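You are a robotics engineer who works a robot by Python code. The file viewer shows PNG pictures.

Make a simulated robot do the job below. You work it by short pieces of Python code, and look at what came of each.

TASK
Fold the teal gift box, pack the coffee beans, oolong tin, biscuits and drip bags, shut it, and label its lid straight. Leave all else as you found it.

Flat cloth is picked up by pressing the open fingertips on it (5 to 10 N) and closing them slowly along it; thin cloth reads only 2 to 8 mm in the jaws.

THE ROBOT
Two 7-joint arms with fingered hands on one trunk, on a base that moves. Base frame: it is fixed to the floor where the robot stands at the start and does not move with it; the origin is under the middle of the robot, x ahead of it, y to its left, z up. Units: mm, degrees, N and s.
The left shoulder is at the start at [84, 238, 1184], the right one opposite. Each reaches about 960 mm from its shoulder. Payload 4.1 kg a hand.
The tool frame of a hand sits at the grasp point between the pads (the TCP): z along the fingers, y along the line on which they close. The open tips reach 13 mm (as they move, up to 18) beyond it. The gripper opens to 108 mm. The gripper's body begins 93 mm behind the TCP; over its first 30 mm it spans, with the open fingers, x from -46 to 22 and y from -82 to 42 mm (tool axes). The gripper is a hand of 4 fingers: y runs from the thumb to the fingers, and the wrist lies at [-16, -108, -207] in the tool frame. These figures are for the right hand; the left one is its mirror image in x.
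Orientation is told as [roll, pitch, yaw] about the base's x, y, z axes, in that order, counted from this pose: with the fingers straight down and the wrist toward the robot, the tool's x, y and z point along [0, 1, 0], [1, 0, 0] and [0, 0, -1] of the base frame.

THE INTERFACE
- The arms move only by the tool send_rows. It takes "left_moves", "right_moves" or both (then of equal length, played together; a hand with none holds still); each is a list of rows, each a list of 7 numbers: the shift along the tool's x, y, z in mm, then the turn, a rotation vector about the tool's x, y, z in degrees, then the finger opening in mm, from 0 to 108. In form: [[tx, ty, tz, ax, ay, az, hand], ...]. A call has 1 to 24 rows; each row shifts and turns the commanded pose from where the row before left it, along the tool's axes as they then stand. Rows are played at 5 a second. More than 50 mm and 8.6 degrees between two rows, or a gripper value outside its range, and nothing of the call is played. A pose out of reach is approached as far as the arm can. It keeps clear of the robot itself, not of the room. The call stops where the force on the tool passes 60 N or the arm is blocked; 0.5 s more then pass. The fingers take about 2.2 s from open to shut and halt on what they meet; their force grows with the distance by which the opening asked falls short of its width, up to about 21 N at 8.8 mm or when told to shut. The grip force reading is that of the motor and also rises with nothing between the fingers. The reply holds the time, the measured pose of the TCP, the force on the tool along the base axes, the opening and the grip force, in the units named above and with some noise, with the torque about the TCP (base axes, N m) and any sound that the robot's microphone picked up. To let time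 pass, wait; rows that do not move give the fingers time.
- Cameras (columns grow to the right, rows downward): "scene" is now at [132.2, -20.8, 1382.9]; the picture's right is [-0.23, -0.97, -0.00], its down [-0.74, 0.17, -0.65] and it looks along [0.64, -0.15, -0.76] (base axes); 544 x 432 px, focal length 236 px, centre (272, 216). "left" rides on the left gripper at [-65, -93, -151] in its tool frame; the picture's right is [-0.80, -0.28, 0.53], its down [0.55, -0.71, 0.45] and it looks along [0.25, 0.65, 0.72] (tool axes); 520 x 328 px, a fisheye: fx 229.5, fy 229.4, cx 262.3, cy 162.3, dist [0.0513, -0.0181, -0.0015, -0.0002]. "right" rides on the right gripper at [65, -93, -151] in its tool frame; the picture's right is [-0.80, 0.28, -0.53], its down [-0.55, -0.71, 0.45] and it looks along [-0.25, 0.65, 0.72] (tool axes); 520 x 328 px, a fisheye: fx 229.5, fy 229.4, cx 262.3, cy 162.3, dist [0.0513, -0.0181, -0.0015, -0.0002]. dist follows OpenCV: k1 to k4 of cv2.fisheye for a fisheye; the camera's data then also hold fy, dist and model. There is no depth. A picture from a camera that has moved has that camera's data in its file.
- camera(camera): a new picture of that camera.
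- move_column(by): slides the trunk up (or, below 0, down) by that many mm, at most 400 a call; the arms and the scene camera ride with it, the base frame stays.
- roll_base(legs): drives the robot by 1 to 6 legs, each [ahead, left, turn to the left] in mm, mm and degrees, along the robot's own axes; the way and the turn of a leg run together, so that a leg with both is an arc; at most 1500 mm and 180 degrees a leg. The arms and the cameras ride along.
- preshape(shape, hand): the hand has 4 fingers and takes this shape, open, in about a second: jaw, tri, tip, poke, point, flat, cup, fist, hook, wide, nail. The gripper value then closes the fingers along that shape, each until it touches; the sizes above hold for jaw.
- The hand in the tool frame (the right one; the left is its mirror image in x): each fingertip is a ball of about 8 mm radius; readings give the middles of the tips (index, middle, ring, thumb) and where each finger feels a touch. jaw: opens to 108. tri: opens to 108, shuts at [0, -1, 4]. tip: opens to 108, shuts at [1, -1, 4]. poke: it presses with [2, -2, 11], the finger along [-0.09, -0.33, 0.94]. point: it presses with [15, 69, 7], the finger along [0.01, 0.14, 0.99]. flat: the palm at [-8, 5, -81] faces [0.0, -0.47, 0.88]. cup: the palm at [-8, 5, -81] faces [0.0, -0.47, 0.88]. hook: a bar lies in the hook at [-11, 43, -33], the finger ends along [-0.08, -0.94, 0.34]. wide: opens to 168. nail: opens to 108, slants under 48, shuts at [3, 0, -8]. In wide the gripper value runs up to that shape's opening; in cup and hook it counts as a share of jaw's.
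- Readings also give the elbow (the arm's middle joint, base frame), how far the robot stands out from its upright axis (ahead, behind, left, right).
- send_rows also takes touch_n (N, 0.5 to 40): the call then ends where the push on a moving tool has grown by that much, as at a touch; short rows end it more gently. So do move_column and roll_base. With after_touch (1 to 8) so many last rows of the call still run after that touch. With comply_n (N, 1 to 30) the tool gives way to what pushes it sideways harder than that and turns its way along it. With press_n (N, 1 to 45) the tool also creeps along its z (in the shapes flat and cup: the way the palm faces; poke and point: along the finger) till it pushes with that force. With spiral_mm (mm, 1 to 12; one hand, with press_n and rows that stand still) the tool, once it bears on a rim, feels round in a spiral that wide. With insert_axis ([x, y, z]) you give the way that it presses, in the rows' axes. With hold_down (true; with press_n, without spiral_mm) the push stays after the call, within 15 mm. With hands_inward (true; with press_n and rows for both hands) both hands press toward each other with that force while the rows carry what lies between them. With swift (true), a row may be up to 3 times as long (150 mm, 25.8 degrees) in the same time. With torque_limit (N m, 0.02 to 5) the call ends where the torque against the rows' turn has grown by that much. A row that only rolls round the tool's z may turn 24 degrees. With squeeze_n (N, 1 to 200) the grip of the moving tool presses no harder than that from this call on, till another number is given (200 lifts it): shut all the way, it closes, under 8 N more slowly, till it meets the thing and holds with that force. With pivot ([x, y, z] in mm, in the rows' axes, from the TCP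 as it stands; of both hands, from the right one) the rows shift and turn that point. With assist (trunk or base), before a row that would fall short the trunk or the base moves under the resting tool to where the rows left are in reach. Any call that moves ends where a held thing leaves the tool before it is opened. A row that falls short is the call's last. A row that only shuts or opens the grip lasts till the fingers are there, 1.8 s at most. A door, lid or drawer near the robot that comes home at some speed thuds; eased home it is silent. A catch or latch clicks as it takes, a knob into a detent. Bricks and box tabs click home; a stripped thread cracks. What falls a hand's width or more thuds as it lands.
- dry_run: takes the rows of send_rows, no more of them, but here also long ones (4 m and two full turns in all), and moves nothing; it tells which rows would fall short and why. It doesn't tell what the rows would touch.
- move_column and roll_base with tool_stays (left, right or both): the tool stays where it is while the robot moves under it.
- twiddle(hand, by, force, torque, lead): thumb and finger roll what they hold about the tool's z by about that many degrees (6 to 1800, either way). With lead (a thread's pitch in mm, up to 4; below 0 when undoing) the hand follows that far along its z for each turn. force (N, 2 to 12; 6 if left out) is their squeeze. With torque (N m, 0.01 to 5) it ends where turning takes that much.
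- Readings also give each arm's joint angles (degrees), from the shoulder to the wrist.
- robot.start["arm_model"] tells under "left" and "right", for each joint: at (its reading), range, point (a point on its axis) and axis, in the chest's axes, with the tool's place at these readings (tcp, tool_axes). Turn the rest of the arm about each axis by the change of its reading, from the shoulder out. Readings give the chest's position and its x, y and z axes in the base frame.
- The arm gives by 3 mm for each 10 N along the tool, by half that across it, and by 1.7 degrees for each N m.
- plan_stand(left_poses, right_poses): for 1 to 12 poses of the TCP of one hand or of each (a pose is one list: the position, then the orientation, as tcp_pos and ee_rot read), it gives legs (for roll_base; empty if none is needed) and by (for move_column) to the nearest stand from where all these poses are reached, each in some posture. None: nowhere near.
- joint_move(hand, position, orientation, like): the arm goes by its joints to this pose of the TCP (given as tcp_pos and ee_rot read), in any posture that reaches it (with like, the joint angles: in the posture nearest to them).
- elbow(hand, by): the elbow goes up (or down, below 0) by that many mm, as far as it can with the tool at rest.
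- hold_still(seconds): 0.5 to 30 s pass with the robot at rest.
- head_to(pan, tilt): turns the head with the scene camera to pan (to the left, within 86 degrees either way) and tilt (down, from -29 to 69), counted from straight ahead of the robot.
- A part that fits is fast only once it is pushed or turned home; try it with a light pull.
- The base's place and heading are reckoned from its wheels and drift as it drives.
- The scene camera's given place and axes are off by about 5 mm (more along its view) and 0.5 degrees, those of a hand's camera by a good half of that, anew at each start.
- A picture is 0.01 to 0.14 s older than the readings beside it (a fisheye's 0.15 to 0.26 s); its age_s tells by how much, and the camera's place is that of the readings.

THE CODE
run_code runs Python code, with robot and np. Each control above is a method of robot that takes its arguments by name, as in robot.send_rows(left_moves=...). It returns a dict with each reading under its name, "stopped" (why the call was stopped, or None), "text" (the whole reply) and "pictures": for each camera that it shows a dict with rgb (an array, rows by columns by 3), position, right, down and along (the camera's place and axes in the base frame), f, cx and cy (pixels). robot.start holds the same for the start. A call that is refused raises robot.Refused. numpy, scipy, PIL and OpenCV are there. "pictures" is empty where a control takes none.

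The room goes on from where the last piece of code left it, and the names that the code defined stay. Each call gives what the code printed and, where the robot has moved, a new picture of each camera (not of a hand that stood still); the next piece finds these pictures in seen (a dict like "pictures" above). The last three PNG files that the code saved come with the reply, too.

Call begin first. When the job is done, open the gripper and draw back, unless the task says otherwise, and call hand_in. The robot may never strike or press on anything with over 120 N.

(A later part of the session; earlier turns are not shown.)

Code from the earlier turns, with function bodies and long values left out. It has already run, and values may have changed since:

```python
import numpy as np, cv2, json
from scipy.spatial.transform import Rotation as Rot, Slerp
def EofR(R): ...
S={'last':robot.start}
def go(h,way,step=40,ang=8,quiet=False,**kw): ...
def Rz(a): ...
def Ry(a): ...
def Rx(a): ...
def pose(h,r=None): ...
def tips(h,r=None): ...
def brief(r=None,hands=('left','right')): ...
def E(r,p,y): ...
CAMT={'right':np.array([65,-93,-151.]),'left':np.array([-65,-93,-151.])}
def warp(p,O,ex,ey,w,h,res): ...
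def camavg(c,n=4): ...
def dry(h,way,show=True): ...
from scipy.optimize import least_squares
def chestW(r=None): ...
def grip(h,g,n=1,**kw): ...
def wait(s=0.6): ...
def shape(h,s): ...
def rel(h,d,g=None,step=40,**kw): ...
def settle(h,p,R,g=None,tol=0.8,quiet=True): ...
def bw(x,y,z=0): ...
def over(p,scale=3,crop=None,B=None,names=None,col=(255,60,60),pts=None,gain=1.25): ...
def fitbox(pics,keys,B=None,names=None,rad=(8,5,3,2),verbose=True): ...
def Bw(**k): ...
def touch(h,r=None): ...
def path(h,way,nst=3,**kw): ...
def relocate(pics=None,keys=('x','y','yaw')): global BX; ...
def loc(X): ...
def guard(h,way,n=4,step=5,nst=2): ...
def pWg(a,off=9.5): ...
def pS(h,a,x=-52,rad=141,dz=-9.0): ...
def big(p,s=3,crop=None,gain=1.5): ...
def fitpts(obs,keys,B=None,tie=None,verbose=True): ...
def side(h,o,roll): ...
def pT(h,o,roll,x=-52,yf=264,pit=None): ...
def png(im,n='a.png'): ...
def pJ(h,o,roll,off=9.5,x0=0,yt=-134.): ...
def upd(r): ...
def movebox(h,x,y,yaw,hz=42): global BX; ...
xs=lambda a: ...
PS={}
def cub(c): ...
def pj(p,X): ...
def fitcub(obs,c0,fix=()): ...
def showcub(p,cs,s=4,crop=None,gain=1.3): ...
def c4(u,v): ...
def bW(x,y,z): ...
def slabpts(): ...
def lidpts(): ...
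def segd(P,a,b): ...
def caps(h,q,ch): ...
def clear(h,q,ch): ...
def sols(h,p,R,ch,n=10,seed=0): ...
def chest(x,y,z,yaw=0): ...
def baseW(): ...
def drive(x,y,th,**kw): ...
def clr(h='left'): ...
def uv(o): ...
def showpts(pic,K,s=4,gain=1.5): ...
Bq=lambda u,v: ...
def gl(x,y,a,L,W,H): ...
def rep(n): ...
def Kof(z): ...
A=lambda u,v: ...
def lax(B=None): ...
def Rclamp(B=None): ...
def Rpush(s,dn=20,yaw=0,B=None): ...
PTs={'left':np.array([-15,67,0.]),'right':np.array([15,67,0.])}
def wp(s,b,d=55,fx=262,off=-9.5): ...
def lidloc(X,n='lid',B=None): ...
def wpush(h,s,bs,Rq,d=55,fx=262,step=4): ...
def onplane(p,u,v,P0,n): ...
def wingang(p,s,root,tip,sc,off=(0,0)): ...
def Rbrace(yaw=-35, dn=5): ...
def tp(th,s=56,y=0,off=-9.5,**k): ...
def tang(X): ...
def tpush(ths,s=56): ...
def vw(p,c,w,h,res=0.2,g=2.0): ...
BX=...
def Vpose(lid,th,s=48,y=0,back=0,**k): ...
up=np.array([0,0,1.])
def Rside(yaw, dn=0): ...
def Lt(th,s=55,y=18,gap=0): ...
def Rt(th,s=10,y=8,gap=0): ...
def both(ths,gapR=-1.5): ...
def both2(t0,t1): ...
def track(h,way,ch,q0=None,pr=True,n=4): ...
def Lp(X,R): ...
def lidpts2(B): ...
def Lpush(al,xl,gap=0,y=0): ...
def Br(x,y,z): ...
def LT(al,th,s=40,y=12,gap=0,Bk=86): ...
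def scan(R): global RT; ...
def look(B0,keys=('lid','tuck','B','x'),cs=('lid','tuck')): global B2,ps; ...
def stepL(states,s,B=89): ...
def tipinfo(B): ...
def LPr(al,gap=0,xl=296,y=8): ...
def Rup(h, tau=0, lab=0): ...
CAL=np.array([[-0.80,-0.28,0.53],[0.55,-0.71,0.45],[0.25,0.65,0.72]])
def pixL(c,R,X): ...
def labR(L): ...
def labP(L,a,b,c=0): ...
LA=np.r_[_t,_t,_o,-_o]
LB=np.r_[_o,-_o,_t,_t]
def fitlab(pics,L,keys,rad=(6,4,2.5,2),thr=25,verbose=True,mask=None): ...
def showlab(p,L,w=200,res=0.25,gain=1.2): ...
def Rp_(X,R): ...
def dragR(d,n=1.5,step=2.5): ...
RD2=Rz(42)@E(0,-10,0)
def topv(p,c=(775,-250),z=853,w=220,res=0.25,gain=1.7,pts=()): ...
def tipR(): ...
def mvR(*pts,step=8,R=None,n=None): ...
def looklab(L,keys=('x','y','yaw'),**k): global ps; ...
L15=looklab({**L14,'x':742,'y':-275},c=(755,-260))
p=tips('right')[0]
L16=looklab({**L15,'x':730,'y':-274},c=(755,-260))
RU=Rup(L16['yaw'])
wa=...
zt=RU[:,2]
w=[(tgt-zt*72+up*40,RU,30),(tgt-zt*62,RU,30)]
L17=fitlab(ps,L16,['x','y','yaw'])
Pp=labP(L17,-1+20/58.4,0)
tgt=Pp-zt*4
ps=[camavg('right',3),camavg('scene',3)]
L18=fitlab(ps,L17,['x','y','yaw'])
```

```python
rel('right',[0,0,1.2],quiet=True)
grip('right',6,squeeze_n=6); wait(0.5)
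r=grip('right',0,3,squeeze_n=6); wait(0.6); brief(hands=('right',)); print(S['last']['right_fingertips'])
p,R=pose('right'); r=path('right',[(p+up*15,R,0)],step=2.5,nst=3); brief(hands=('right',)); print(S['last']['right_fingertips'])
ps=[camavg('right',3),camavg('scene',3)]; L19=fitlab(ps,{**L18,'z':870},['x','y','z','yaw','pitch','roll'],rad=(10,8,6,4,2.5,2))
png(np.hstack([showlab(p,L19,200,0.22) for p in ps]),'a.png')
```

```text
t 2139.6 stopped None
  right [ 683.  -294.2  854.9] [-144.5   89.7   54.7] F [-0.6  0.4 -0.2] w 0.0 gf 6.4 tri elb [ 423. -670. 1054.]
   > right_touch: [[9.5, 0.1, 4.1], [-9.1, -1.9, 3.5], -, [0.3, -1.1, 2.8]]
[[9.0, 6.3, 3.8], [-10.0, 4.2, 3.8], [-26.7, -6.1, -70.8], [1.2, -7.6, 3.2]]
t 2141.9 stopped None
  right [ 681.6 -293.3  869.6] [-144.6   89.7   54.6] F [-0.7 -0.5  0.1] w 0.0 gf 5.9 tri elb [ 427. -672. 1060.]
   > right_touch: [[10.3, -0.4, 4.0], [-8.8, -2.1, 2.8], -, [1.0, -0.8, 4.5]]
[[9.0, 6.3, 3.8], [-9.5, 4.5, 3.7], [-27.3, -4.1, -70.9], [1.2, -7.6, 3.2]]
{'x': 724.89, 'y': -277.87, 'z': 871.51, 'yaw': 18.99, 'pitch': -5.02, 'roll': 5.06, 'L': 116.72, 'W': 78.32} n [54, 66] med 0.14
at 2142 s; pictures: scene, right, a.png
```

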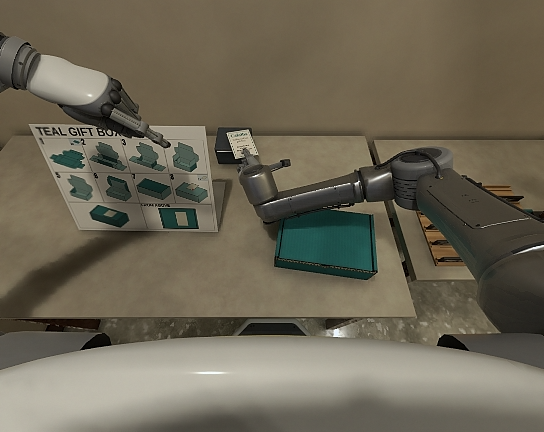

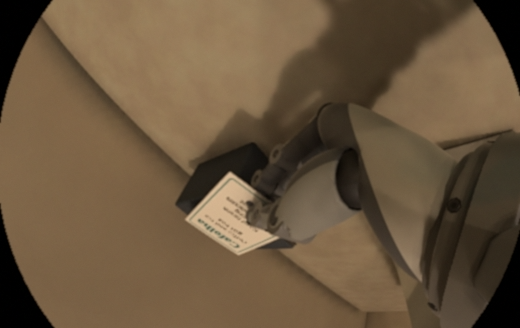

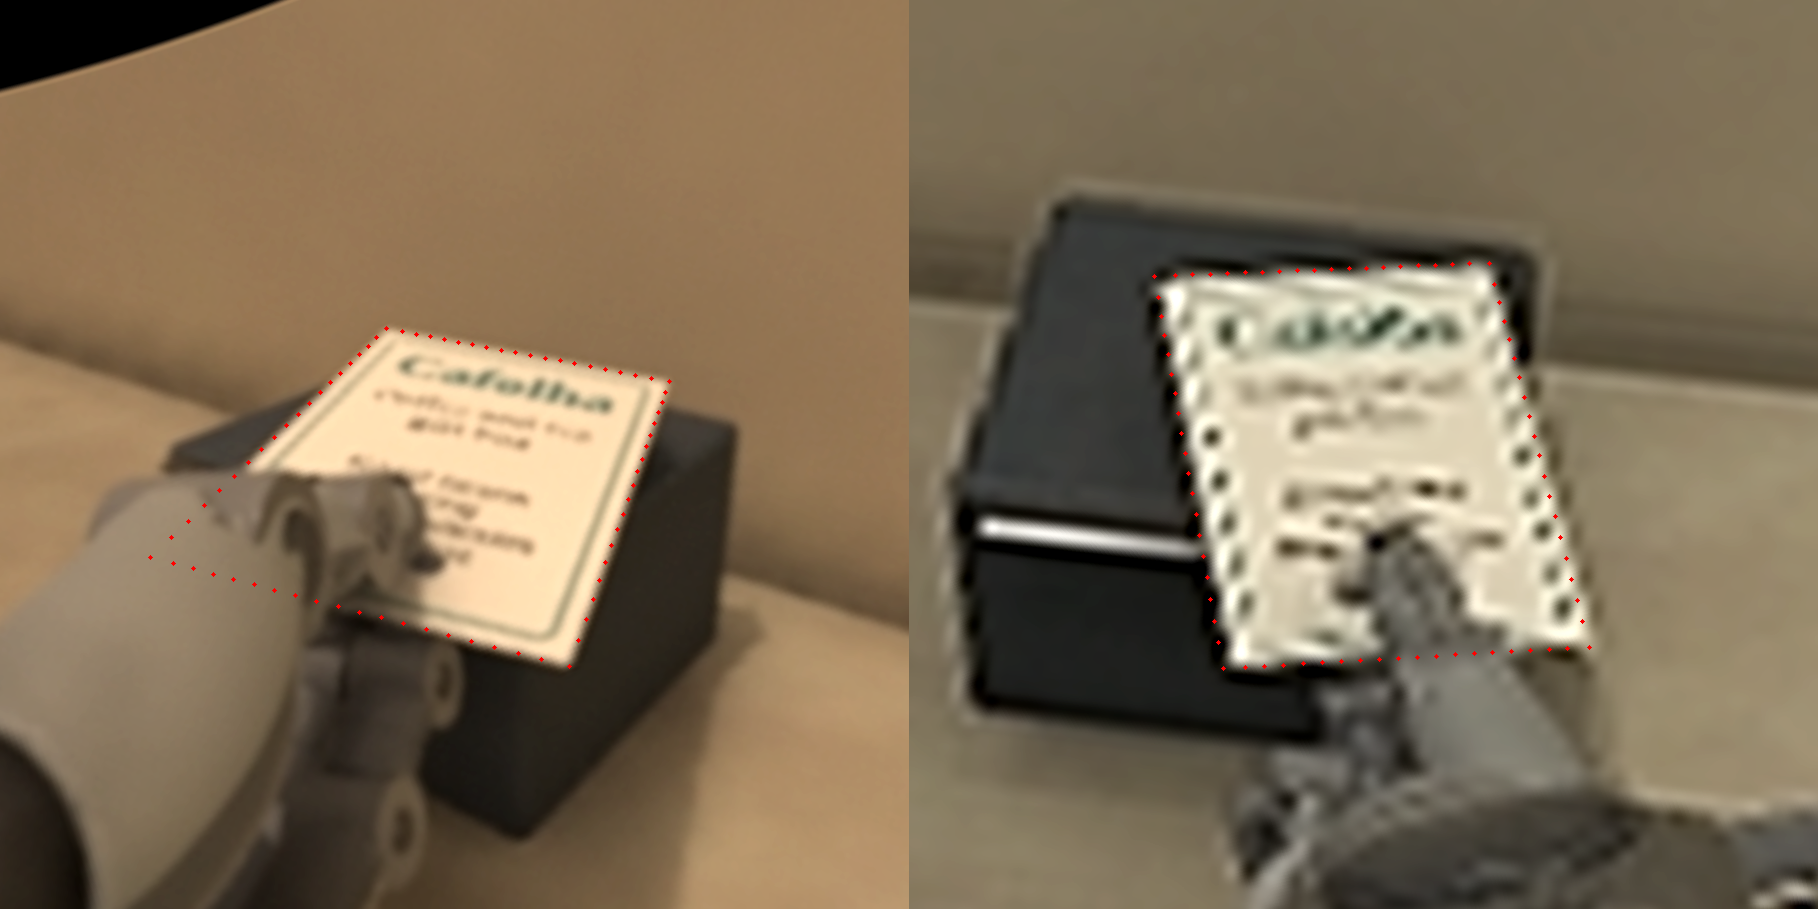

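```python
def lab2tool(L,h='right'):
    p,R=pose(h); return R.T@(np.array([L['x'],L['y'],L['z']])-p),R.T@labR(L)
def tool2lab(T,pr=None):
    p,R=pr or pose('right'); c=p+R@T[0]; y,pi,ro=Rot.from_matrix(R@T[1]).as_euler('ZYX',degrees=True)
    return dict(x=c[0],y=c[1],z=c[2],yaw=y,pitch=pi,roll=ro,L=116.0,W=77.8)
def toolfor(T,c,RL_): R=RL_@T[1].T; return np.array(c)-R@T[0],R
LT_=lab2tool(L19); print(LT_[0].round(1),LT_[1].round(3))
def placepose(T,tau,h=0,dx=0,dy=0,dyaw=0):
    far=bw(1.0+58+dx,-18.8+dy,74.5+h); RL_=Rz(BX['yaw']+dyaw)@Ry(tau); return toolfor(T,far-RL_[:,0]*58,RL_)
p,R=pose('right')
w=[(p+np.array([-25,-25,50]),R,0),(np.array([600,-410,950.]),Rup(5,8),0)]
dry('right',w); q=track('right',w,chestW())
for bx,by in((-200,-520),(-200,-470)):
    ch=(np.array([bx+8,by,1303.]),np.eye(3)); d=np.array([bx-baseW()[0],by-baseW()[1],70])
    track('right',[(w[1][0]+d,w[1][1]),placepose(LT_,24,40),placepose(LT_,24,0)],ch,q0=q)
go('right',w,step=12,ang=3,quiet=True); brief(hands=('right',)); print(S['last']['right_fingertips'])
ps=[camavg('right',3),camavg('scene',3)]; L20=fitlab(ps,tool2lab(LT_),['x','y','z','yaw','pitch','roll'],rad=(6,4,2.5,2))
T2=lab2tool(L20); print(T2[0].round(1),T2[1].round(3))
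png(np.hstack([showlab(p,L20,200,0.22) for p in ps]),'a.png')
```

```text
[-0.3 -1.7 46. ] [[ 0.   -1.    0.09]
 [-0.08 -0.09 -0.99]
 [ 1.   -0.   -0.08]]
every row is in reach
right fingertips at the last pose, as now bent (base frame): [[710.0, -215.0, 944.0], [704.0, -198.0, 946.0], [629.0, -209.0, 965.0], [708.0, -207.0, 958.0]]
   right [ 657. -318.  920.] q [ 62.  28. -93. 107.   3. -70. -83.] err 0.0 clr [ 59.  69. 272.] elb [ 433. -704. 1086.]
   right [ 600. -410.  950.] q [ 61.  35. -88. 125.  14. -91. -78.] err 0.0 clr [ 89.  75. 304.] elb [ 423. -751. 1098.]
   right [ 395. -547. 1020.] q [ 61.  34. -89. 126.  14. -92. -77.] err 0.0 clr [376. 162. 545.] elb [ 222. -888. 1167.]
   right [ 364. -535.  940.] q [  59.   25.  -82.  116.   37. -100.  -74.] err 0.0 clr [338. 116. 552.] elb [ 223. -832. 1133.]
   right [ 364. -535.  900.] q [ 56.  24. -86. 112.  34. -96. -74.] err 0.0 clr [325.  77. 557.] elb [ 214. -830. 1116.]
   right [ 395. -497. 1020.] q [ 61.  34. -89. 126.  14. -92. -77.] err 0.0 clr [339. 162. 545.] elb [ 222. -838. 1167.]
   right [ 364. -535.  940.] q [ 57.  32. -83. 122.  36. -98. -75.] err 0.0 clr [338. 116. 552.] elb [ 213. -831. 1144.]
   right [ 364. -535.  900.] q [ 55.  31. -86. 117.  32. -94. -75.] err 0.0 clr [325.  77. 557.] elb [ 204. -828. 1125.]
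t 2145.6 stopped None
  right [ 602.8 -411.8  952.3] [  -4.7   81.7 -179.8] F [-0.5  0.6 -0.7] w 0.0 gf 6.0 tri elb [ 423. -753. 1099.]
   > right_touch: [[10.8, 0.5, 4.2], [-9.1, -0.6, 3.8], -, [1.1, -1.4, 3.7]]
[[10.4, 5.7, 3.4], [-9.5, 4.5, 3.7], [-27.3, -4.1, -70.9], [1.2, -7.6, 3.2]]
{'x': 644.96, 'y': -407.08, 'z': 945.53, 'yaw': 4.84, 'pitch': 3.46, 'roll': 4.7, 'L': 116.0, 'W': 77.8} n [54, 54] med 0.25
[-1.   0.6 43. ] [[ 0.   -1.    0.07]
 [-0.08 -0.07 -0.99]
 [ 1.   -0.   -0.08]]
at 2146 s; pictures: scene, right, a.png
```

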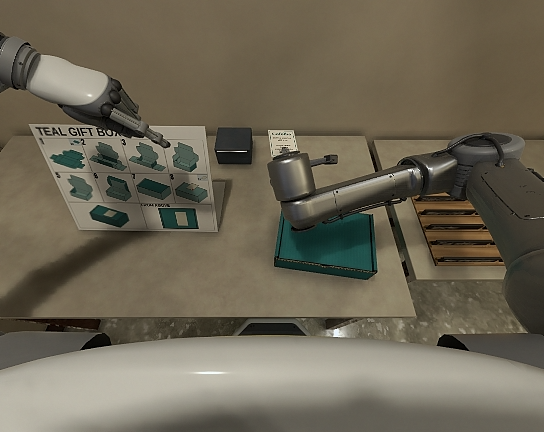

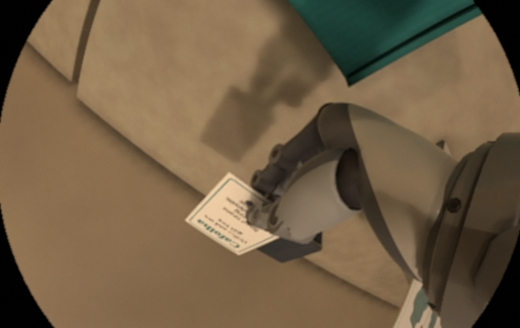

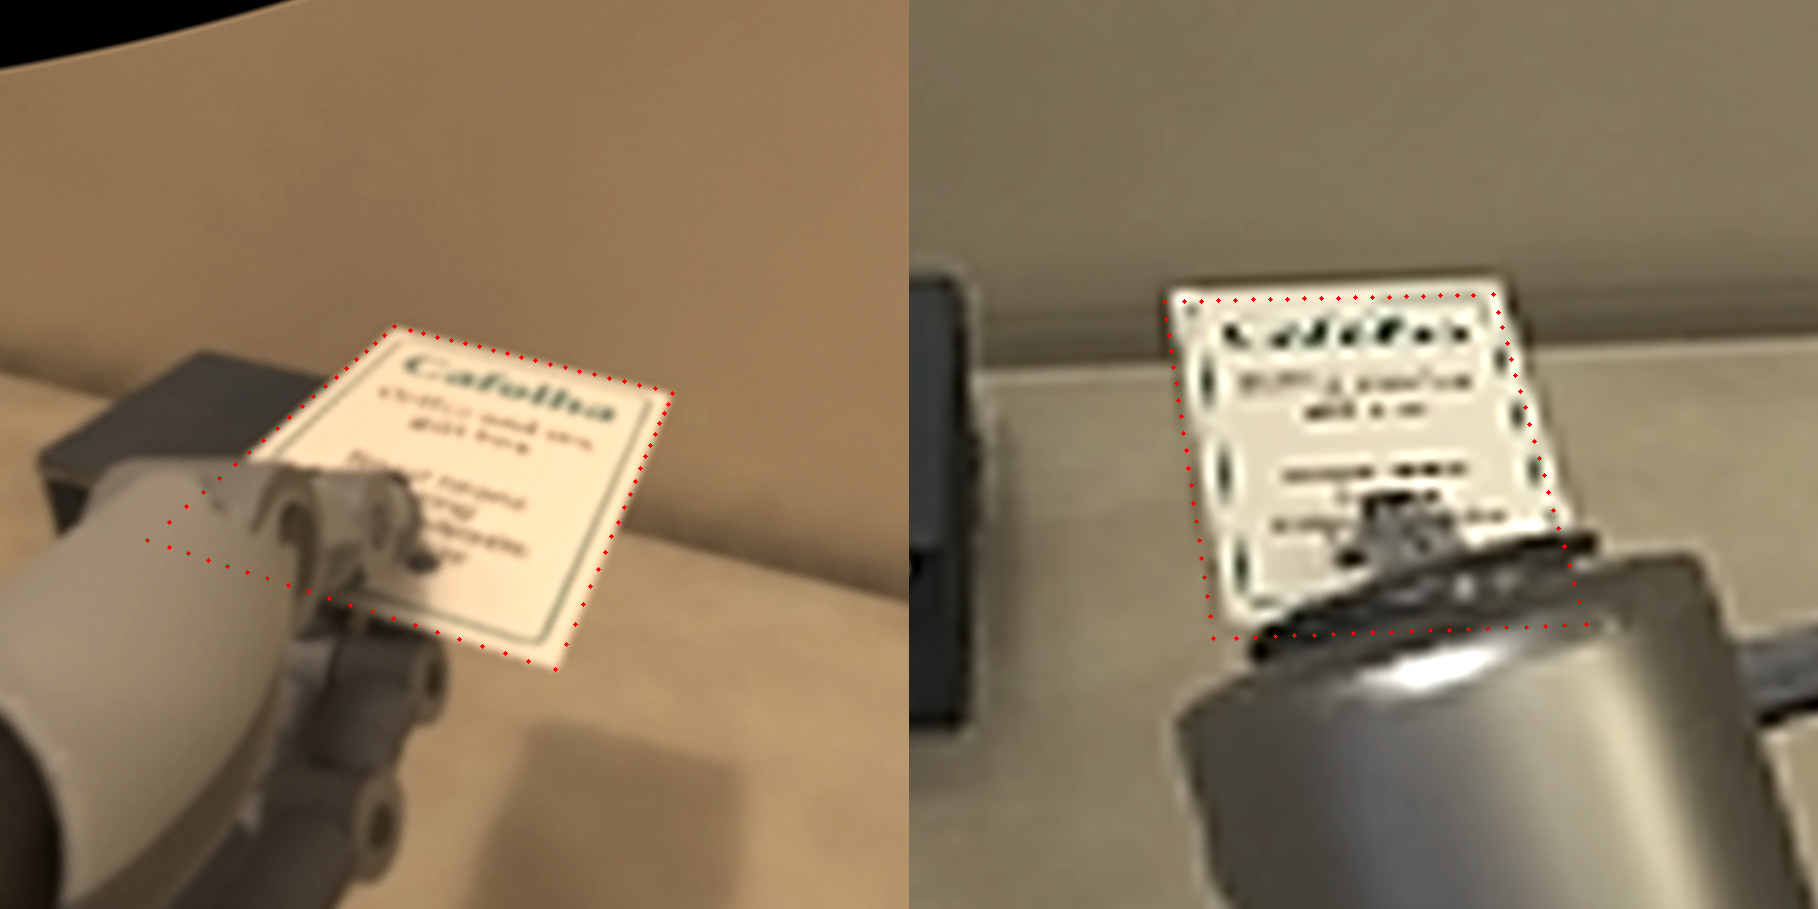

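```python
PS['held0']=ps[0]
upd(robot.move_column(by=65))
drive(-200,-490,0); brief(); clr('left'); clr('right')
Rl=Rz(BX['yaw'])@Ry(-15)@Rx(-12)@E(0,0,-90)
w=[Lp(bw(-20,200,200),Rl)]; dry('left',w); track('left',w,chestW())
go('left',w,step=25,ang=5,quiet=True); clr('left')
relocate(); print(baseW())
ps=[camavg('right',3),camavg('left',3),camavg('scene',3)]
L21=fitlab(ps,tool2lab(T2),['x','y','z','yaw','pitch','roll'],rad=(6,4,2.5,2)); T3=lab2tool(L21); print(T3[0].round(1),T3[1].round(3))
print(np.abs(np.asarray(ps[0]['rgb'],float)-np.asarray(PS['held0']['rgb'],float))[190:240,200:240].mean())
```

```text
None [-195.2 -487.9   -0.9]
t 2149.3 stopped None
  left [ 286.2 -236.1 1175.1] [  15.1  -11.6 -101.5] F [0.7 0.4 0.9] w 103.6 gf 0.1 point elb [   6.  114. 1275.]
  right [ 399.9 -525.  1016.3] [ -4.9  81.7 179.2] F [0.3 0.1 0.5] w 0.0 gf 5.7 tri elb [ 219. -864. 1166.]
   > right_touch: [[9.1, 0.0, 4.3], [-8.0, -1.1, 2.8], -, [0.7, -0.9, 3.2]]
   clear card/lid/wall [353. 423. 553.] q [29.5, 80.9, -8.8, 128.7, 125.1, -66.0, -54.2] elbow [   7.  117. 1273.]
   clear card/lid/wall [355. 161. 545.] q [61.5, 34.9, -88.4, 125.5, 14.9, -91.6, -77.2] elbow [ 219. -862. 1168.]
every row is in reach
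left fingertips at the last pose, as now bent (base frame): [[495.0, -178.0, 983.0], [494.0, -91.0, 1033.0], [509.0, -84.0, 1042.0], [488.0, -140.0, 1005.0]]
   left [ 439. -259.  972.] q [ 38.  54. -31.  96. 105. -69. -74.] err 0.0 clr [114. 239. 397.] elb [ 112.   23. 1143.]
   clear card/lid/wall [119. 243. 401.] q [37.1, 54.0, -30.9, 96.8, 104.6, -68.5, -73.7] elbow [ 108.   26. 1143.]
coarse {'x': 404.1, 'y': -522.8, 'yaw': -8.2}
{'x': 407.7, 'y': -520.0, 'yaw': -6.9} n 507 med 0.64
frame {'th': 18.669654888444008, 'o': array([ 3.69, -3.26,  0.  ])}
(np.float64(-200.5327752399523), np.float64(-472.6189190583823), -2.4696548884440084)
{'x': 438.75, 'y': -525.44, 'z': 1013.78, 'yaw': 2.35, 'pitch': 5.11, 'roll': 3.48, 'L': 116.0, 'W': 77.8} n [54, 25, 54] med 0.19
[ 1.2 -3.2 45.9] [[ 0.   -1.    0.05]
 [-0.06 -0.05 -1.  ]
 [ 1.   -0.   -0.06]]
20.1685
at 2153 s; pictures: scene, right, left
```

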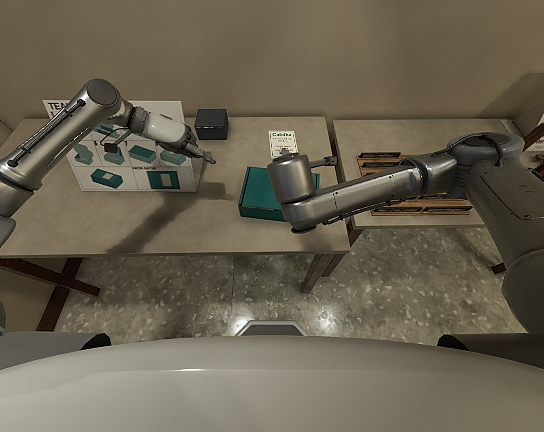

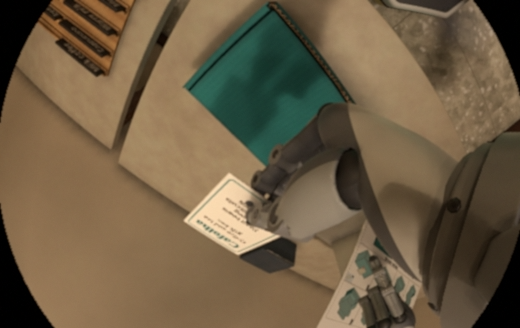

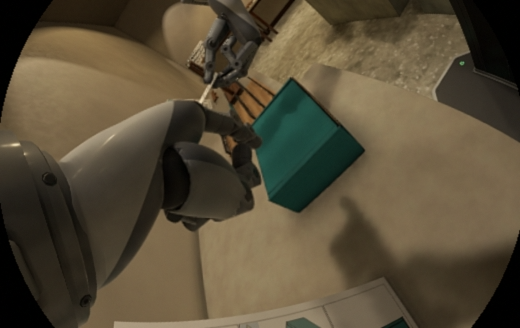

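```python
p,R=pose('left'); c=p+R@CAMT['left']; print(c.round(), loc(c))
def aimL(c,T,uv,R0_):
    def f(x):
        R=Rot.from_rotvec(x).as_matrix()@R0_; d=CAL@(R.T@(np.array(T)-c)); th=np.arctan2(np.hypot(d[0],d[1]),d[2]); r=229.5*th*(1+0.0513*th**2)/np.hypot(d[0],d[1])
        return np.r_[262+d[0]*r-uv[0],162+d[1]*r-uv[1],x*5]
    s=least_squares(f,np.zeros(3)); R=Rot.from_rotvec(s.x).as_matrix()@R0_; return c-R@CAMT['left'],R,108
wv=aimL(bw(-50,235,275),bw(0,-10,85),(345,135),R); print(wv[0].round(),EofR(wv[1]).round(),'tip',loc(wv[0]+wv[1]@PTs['left']))
dry('left',[wv]); track('left',[wv],chestW())
w=placepose(T3,24,40); print(w[0].round(),EofR(w[1]).round()); dry('right',[(*w,0)])
```

```text
[ 365. -124. 1078.] [-94.7 387.7 296.3]
[ 478. -421.  967.] [  20.  -16. -100.] tip [ 45.4  45.4 198.6]
every row is in reach
left fingertips at the last pose, as now bent (base frame): [[587.0, -317.0, 982.0], [575.0, -227.0, 1026.0], [588.0, -219.0, 1036.0], [575.0, -278.0, 1001.0]]
   left [ 478. -421.  967.] q [ 43.  39. -39.  95.  88. -56. -61.] err 0.0 clr [107. 164. 374.] elb [ 169.  -57. 1104.]
[ 363. -534.  938.] [  5.  63. 178.]
every row is in reach
right fingertips at the last pose, as now bent (base frame): [[523.0, -402.0, 931.0], [520.0, -384.0, 932.0], [454.0, -377.0, 972.0], [526.0, -393.0, 943.0]]
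at 2153 s; pictures: scene
```

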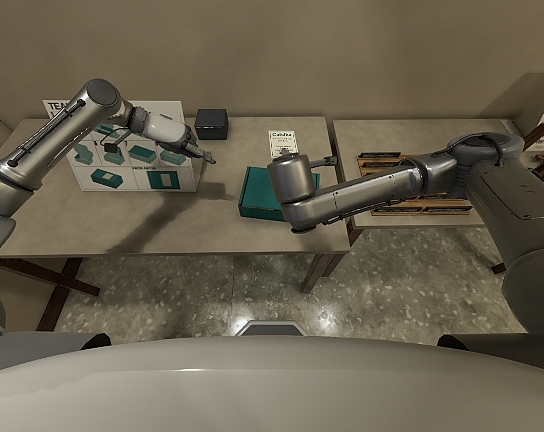

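```python
go('right',[(*w,0)],step=10,ang=3,quiet=True); settle('right',*w,g=0); clr('right')
wv=aimL(bw(-50,262,275),bw(0,-10,85),(345,135),pose('left')[1]); print('tip',loc(wv[0]+wv[1]@PTs['left']))
go('left',[wv],step=15,ang=4,quiet=True); wait(0.8); clr('left')
ps=[camavg('right',3),camavg('left',3),camavg('scene',3)]
L22=fitlab(ps,tool2lab(T3),['x','y','z','yaw','pitch','roll'],rad=(6,4,2.5,2)); T4=lab2tool(L22); print(T4[0].round(1),T4[1].round(3))
B2=fitbox(ps,['x','y','yaw'],rad=(4,3,2))
for p in ps: fitbox([p],['x','y','yaw'],rad=(4,3,2))
png(np.hstack([showlab(p,L22,330,0.55) for p in ps]),'a.png'); png(over(ps[1],4,(200,0,520,328),B2,names=['lid','F','oL','oR','B']),'b.png')
```

```text
clear card/lid/wall [339. 116. 563.] q [58.5, 29.6, -84.3, 120.0, 34.2, -96.4, -74.2] elbow [ 201. -829. 1141.]
tip [ 43.1  67.8 207.8]
   clear card/lid/wall [100. 179. 370.] q [42.0, 41.1, -35.4, 94.6, 95.2, -57.1, -65.8] elbow [ 163.  -41. 1108.]
{'x': 395.0, 'y': -539.16, 'z': 925.92, 'yaw': -7.38, 'pitch': 23.44, 'roll': 2.6, 'L': 116.0, 'W': 77.8} n [52, 34, 28] med 0.17
[ 0.9 -4.4 34.7] [[-0.02 -1.    0.09]
 [-0.07 -0.09 -0.99]
 [ 1.   -0.02 -0.07]]
{'x': 400.3, 'y': -522.0, 'yaw': -8.8} n 419 med 0.82
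{'x': 406.2, 'y': -525.3, 'yaw': -9.9} n 125 med 0.24
{'x': 400.6, 'y': -521.5, 'yaw': -8.9} n 157 med 0.55
{'x': 395.2, 'y': -522.3, 'yaw': -10.3} n 184 med 0.52
at 2161 s; pictures: scene, right, left, a.png, b.png
```

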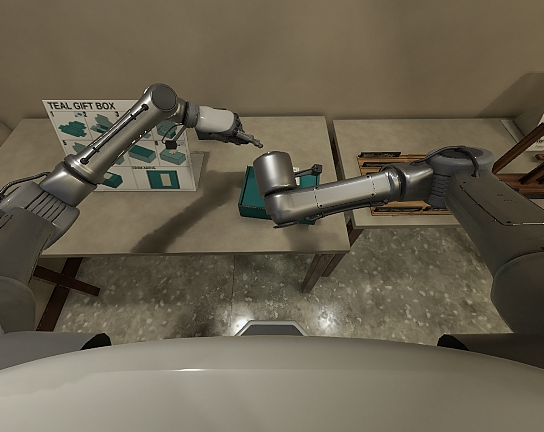

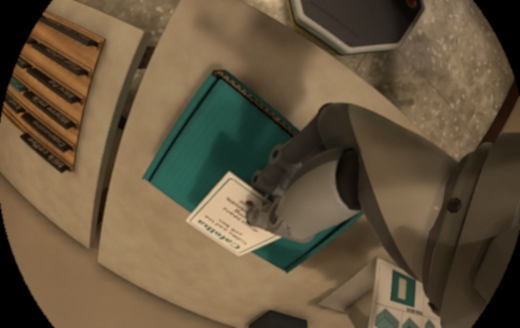

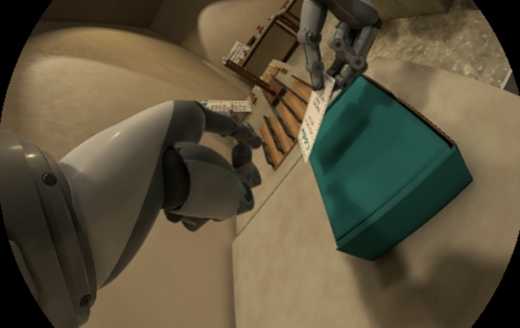

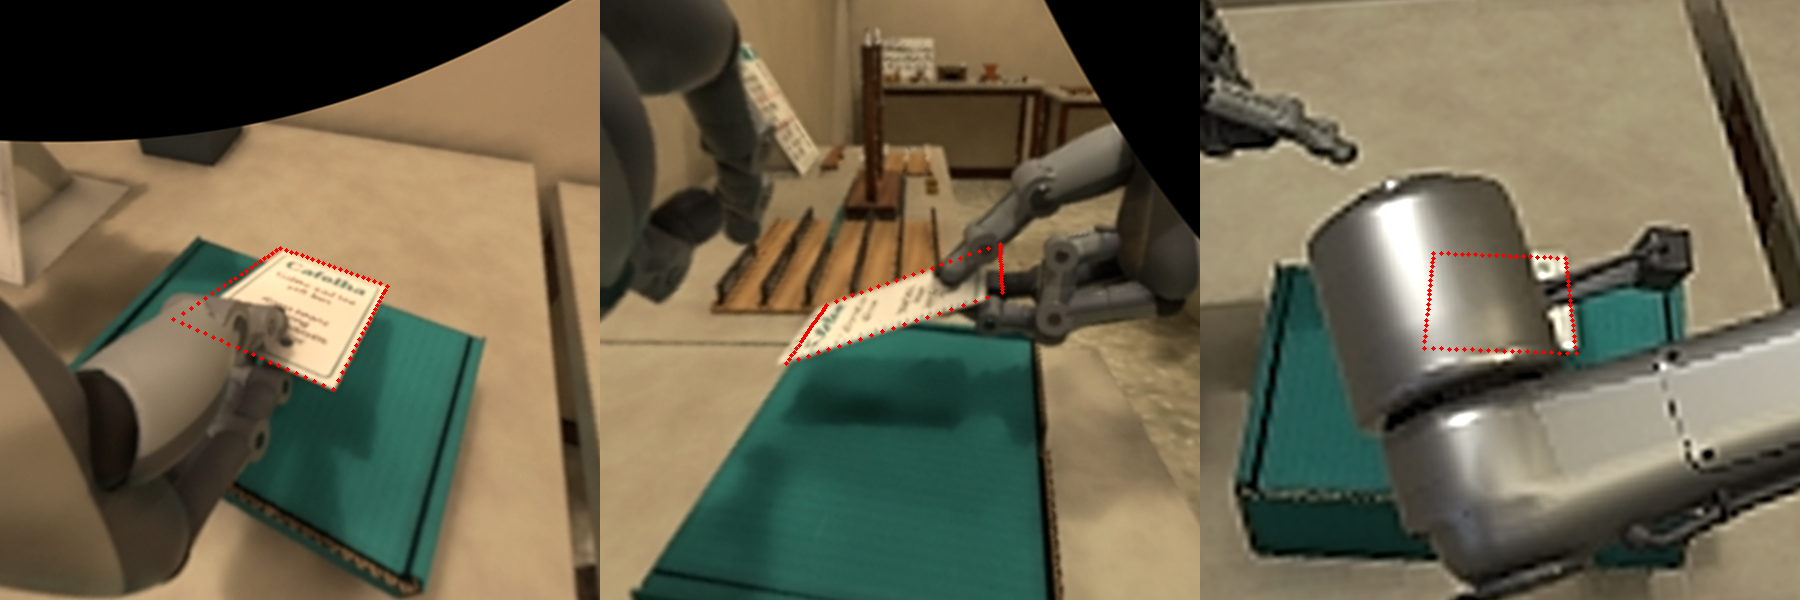

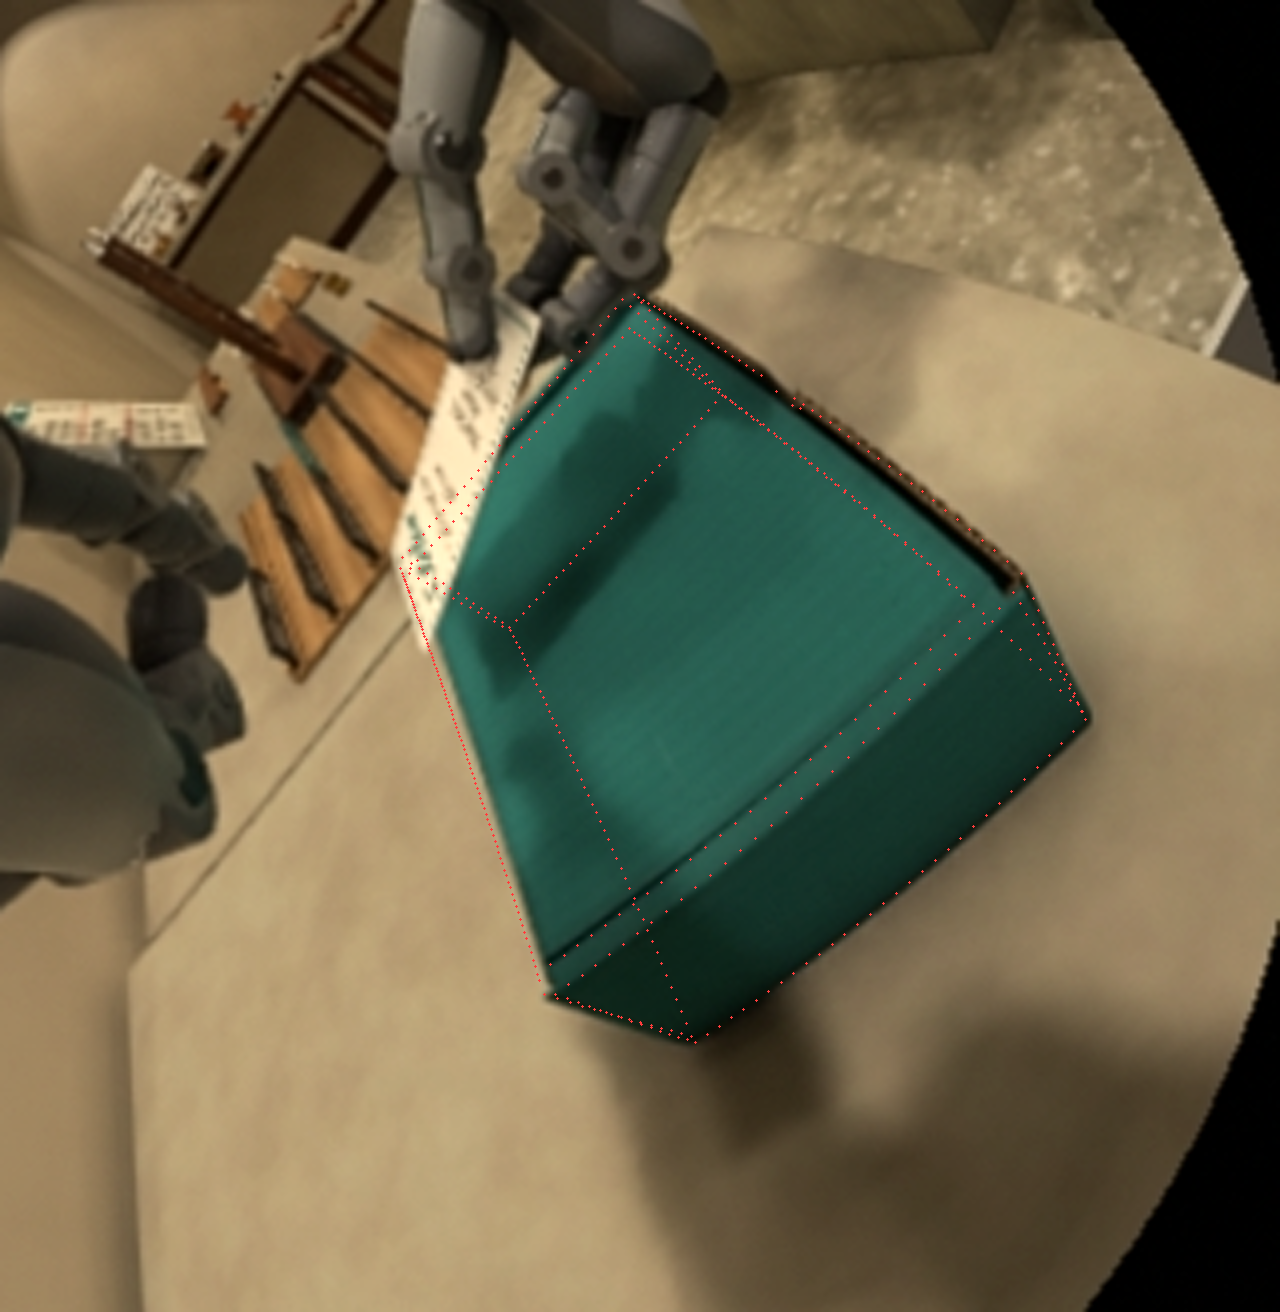

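```python
B3=fitbox(ps,['x','y','yaw','B','F'],B=Bw(B=89.5,lid=92.3,tuck=88),rad=(4,3,2))
B3['lid']=182-B3['B']
for p in ps: fitbox([p],['x','y','yaw'],B=B3,rad=(4,3,2))
BR=fitbox([ps[0]],['x','y','yaw'],B=B3,rad=(4,3,2))
Tg=(np.array([0,-4,42.5]),T3[1])
La=fitlab([ps[0]],tool2lab(Tg),['x','y','z','yaw','pitch','roll'],rad=(4,2.5,2)); Ta=lab2tool(La); print(Ta[0].round(1),Ta[1].round(3))
Lb=fitlab(ps[:2],tool2lab(Tg),['x','y','z','yaw','pitch','roll'],rad=(4,2.5,2)); Tb=lab2tool(Lb); print(Tb[0].round(1),Tb[1].round(3))
im=over(ps[0],5,(120,50,380,290),BR,names=['lid','F','sL','sR'],pts=labP(La,LA,LB)); png(im,'a.png')
png(showlab(ps[1],La,200,0.2),'b.png')
```

```text
{'x': 395.3, 'y': -522.0, 'yaw': -10.1, 'B': 88.0, 'F': 91.6} n 497 med 0.5
{'x': 394.5, 'y': -523.2, 'yaw': -9.8} n 151 med 0.42
{'x': 395.8, 'y': -521.3, 'yaw': -9.9} n 188 med 0.29
{'x': 395.3, 'y': -521.6, 'yaw': -10.2} n 182 med 0.63
{'x': 394.5, 'y': -523.2, 'yaw': -9.8} n 151 med 0.42
{'x': 404.46, 'y': -539.42, 'z': 916.35, 'yaw': -7.1, 'pitch': 23.85, 'roll': 3.11, 'L': 116.0, 'W': 77.8} n [54] med 0.07
[-0.4 -0.3 47.4] [[-0.02 -0.99  0.09]
 [-0.06 -0.09 -0.99]
 [ 1.   -0.03 -0.06]]
{'x': 399.28, 'y': -539.64, 'z': 923.54, 'yaw': -7.16, 'pitch': 25.09, 'roll': 2.71, 'L': 116.0, 'W': 77.8} n [52, 40] med 0.31
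[ 0.8 -4.3 39.6] [[-0.02 -1.    0.09]
 [-0.04 -0.09 -1.  ]
 [ 1.   -0.03 -0.04]]
at 2161 s; pictures: a.png, b.png
```

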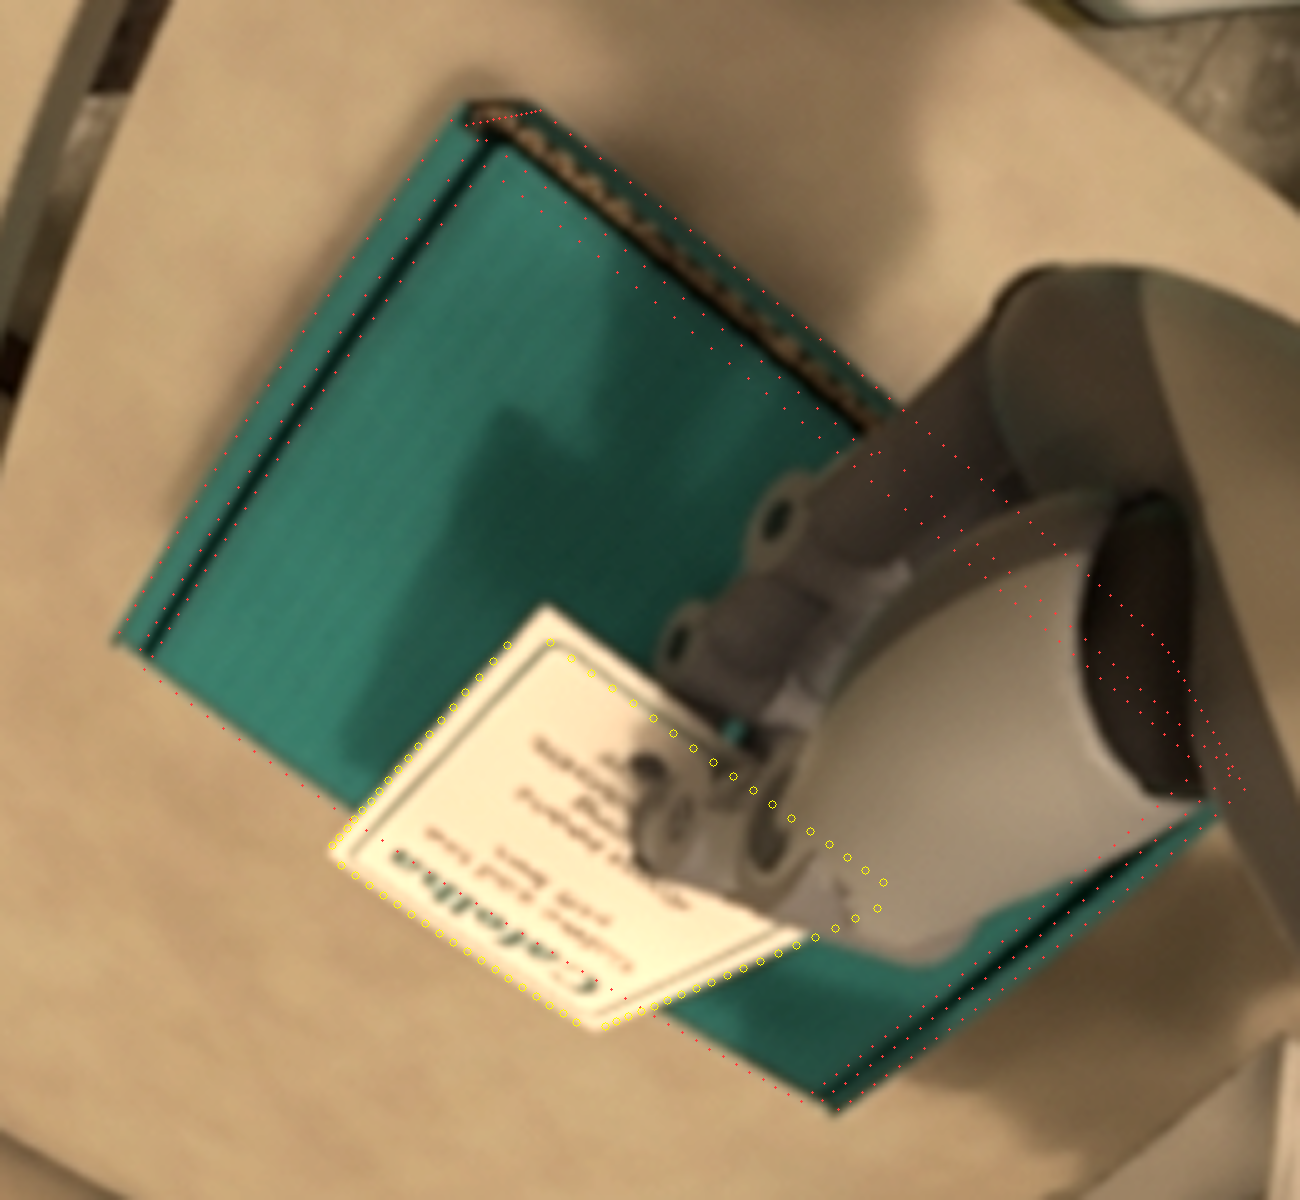

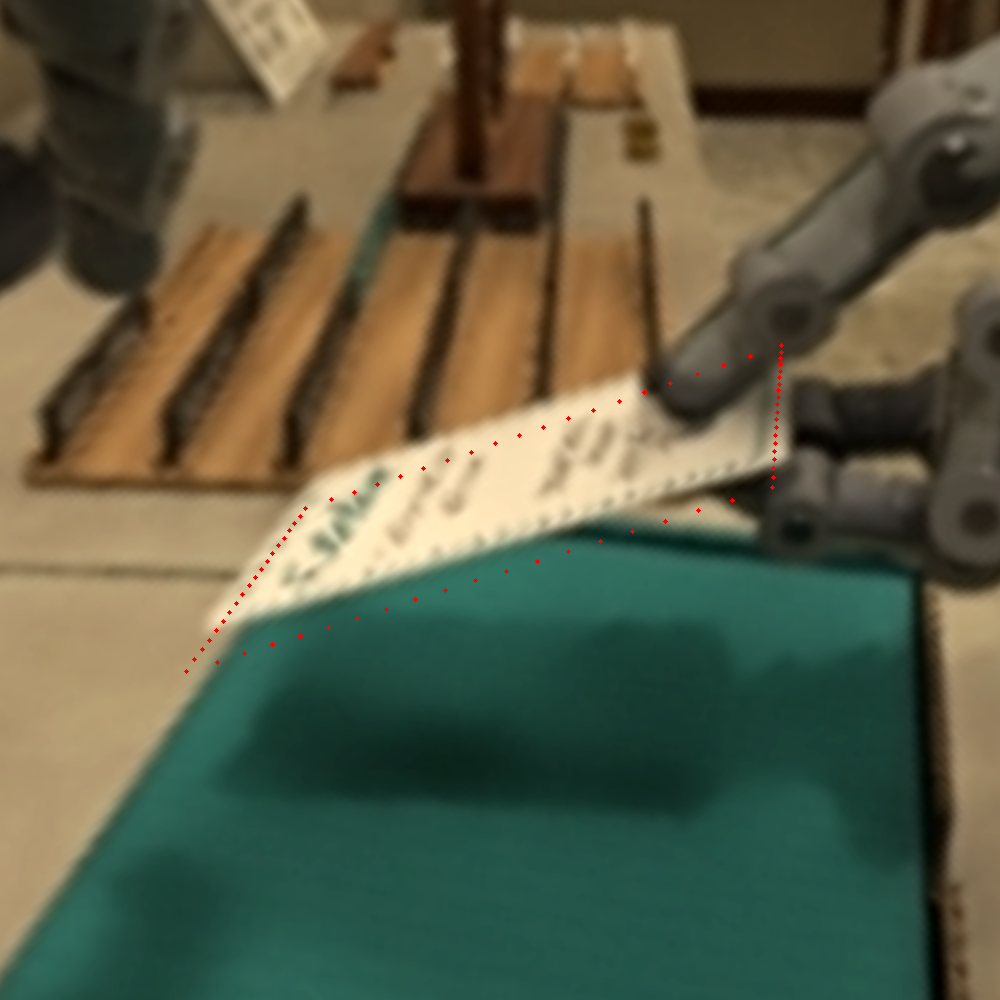

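```python
from scipy.ndimage import gaussian_filter
def lidview(p,B,z=856.0,res=0.25,W=300,H=220):
    R=Rz(B['yaw']); c=np.array([B['x'],B['y'],z]); O=c+R@np.array([H/2,W/2,0])
    return warp(p,O,-R[:,1],-R[:,0],W,H,res)
def rline(x,y):
    s=least_squares(lambda k:k[0]+k[1]*x-y,[np.median(y),0],loss='cauchy',f_scale=0.3); return s.x,np.mean(np.abs(s.fun)<0.6)
def lidfit(p,B,z=856.0,verbose=True):
    B=dict(B)
    for it in range(2):
        im=lidview(p,B,z).astype(float); res=0.25; g=gaussian_filter(im[:,:,1],(4,1.5)); out={}
        teal=im[:,:,1]-im[:,:,0]
        for s in(1,-1):
            xs=[];ys=[]
            for x in np.arange(-66,76,4.):
                i=int((110-x)/res); j0=int((150-s*115.5)/res); seg=g[i,j0-28:j0+29]; k=np.argmin(seg[8:-8])+8
                if min(seg[k-8],seg[k+8])-seg[k]>5 and teal[i,j0-28+k+s*24]>12: xs.append(x); ys.append(150-(j0-28+k)*res)
            if len(xs)>6: out[s]=(*rline(np.array(xs),np.array(ys)),len(xs))
        t=gaussian_filter(im[:,:,0],(1.5,4)); xs=[];ys=[]
        for y in np.arange(-106,107,4.):
            j=int((150-y)/res); i0=int((110-83)/res); seg=t[i0-40:i0+41,j]; d=seg[:-8]-seg[8:]; k=np.argmax(d)
            if d[k]>25 and teal[i0-40+k+20,j]>12 and seg[k]<200 and 0<k<len(d)-1: ys.append(y); xs.append(110-(i0-40+k+4)*res)
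        if len(xs)>6: out['b']=(*rline(np.array(ys),np.array(xs)),len(xs))
        sl=[out[s][0][1] for s in(1,-1) if s in out]+([-out['b'][0][1]]*2 if 'b' in out else [])
        dy=np.mean([out[s][0][0]-s*115.5 for s in(1,-1) if s in out]); dx=out['b'][0][0]-83 if 'b' in out else 0
        d=Rz(B['yaw'])@np.array([dx,dy,0]); B['x']+=d[0]; B['y']+=d[1]; B['yaw']+=np.degrees(np.mean(sl))
    if verbose: print({k:round(B[k],2) for k in('x','y','yaw')},{k:(v[0][0].round(1),np.degrees(v[0][1]).round(2),round(v[1],2),v[2]) for k,v in out.items()})
    return B
def showlid(p,B,z=856.0,L=None,gain=1.3):
    im=np.ascontiguousarray(np.clip(lidview(p,B,z,1/3)*gain,0,255).astype(np.uint8)); P=lambda x,y:(int((150-y)*3),int((110-x)*3))
    for a,b in(((83,126),(-83,126)),((83,-126),(-83,-126)),((83,126),(83,-126)),((-83,126),(-83,-126))):
        for t in np.linspace(0,1,40): cv2.circle(im,P(a[0]+(b[0]-a[0])*t,a[1]+(b[1]-a[1])*t),1,(255,0,0),-1)
    for t in np.linspace(-1,1,20):
        for x,y in((58*t,39),(58*t,-39),(58,39*t),(-58,39*t)): cv2.circle(im,P(x,y-18.8),1,(255,255,0),-1)
    return im
Bs=[lidfit(p,B3) for p in ps[:2]]
png(np.hstack([showlid(p,B) for p,B in zip(ps,Bs)]),'a.png')
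```

```text
{'x': np.float64(392.29), 'y': np.float64(-522.17), 'yaw': np.float64(-9.55)} {1: (np.float64(115.9), np.float64(0.51), np.float64(1.0), 24), -1: (np.float64(-116.0), np.float64(-0.49), np.float64(1.0), 36), 'b': (np.float64(83.0), np.float64(-0.03), np.float64(1.0), 28)}
{'x': np.float64(397.59), 'y': np.float64(-521.96), 'yaw': np.float64(-9.86)} {1: (np.float64(117.9), np.float64(0.29), np.float64(1.0), 30), 'b': (np.float64(83.1), np.float64(-0.66), np.float64(0.93), 43)}
at 2161 s; pictures: a.png
```

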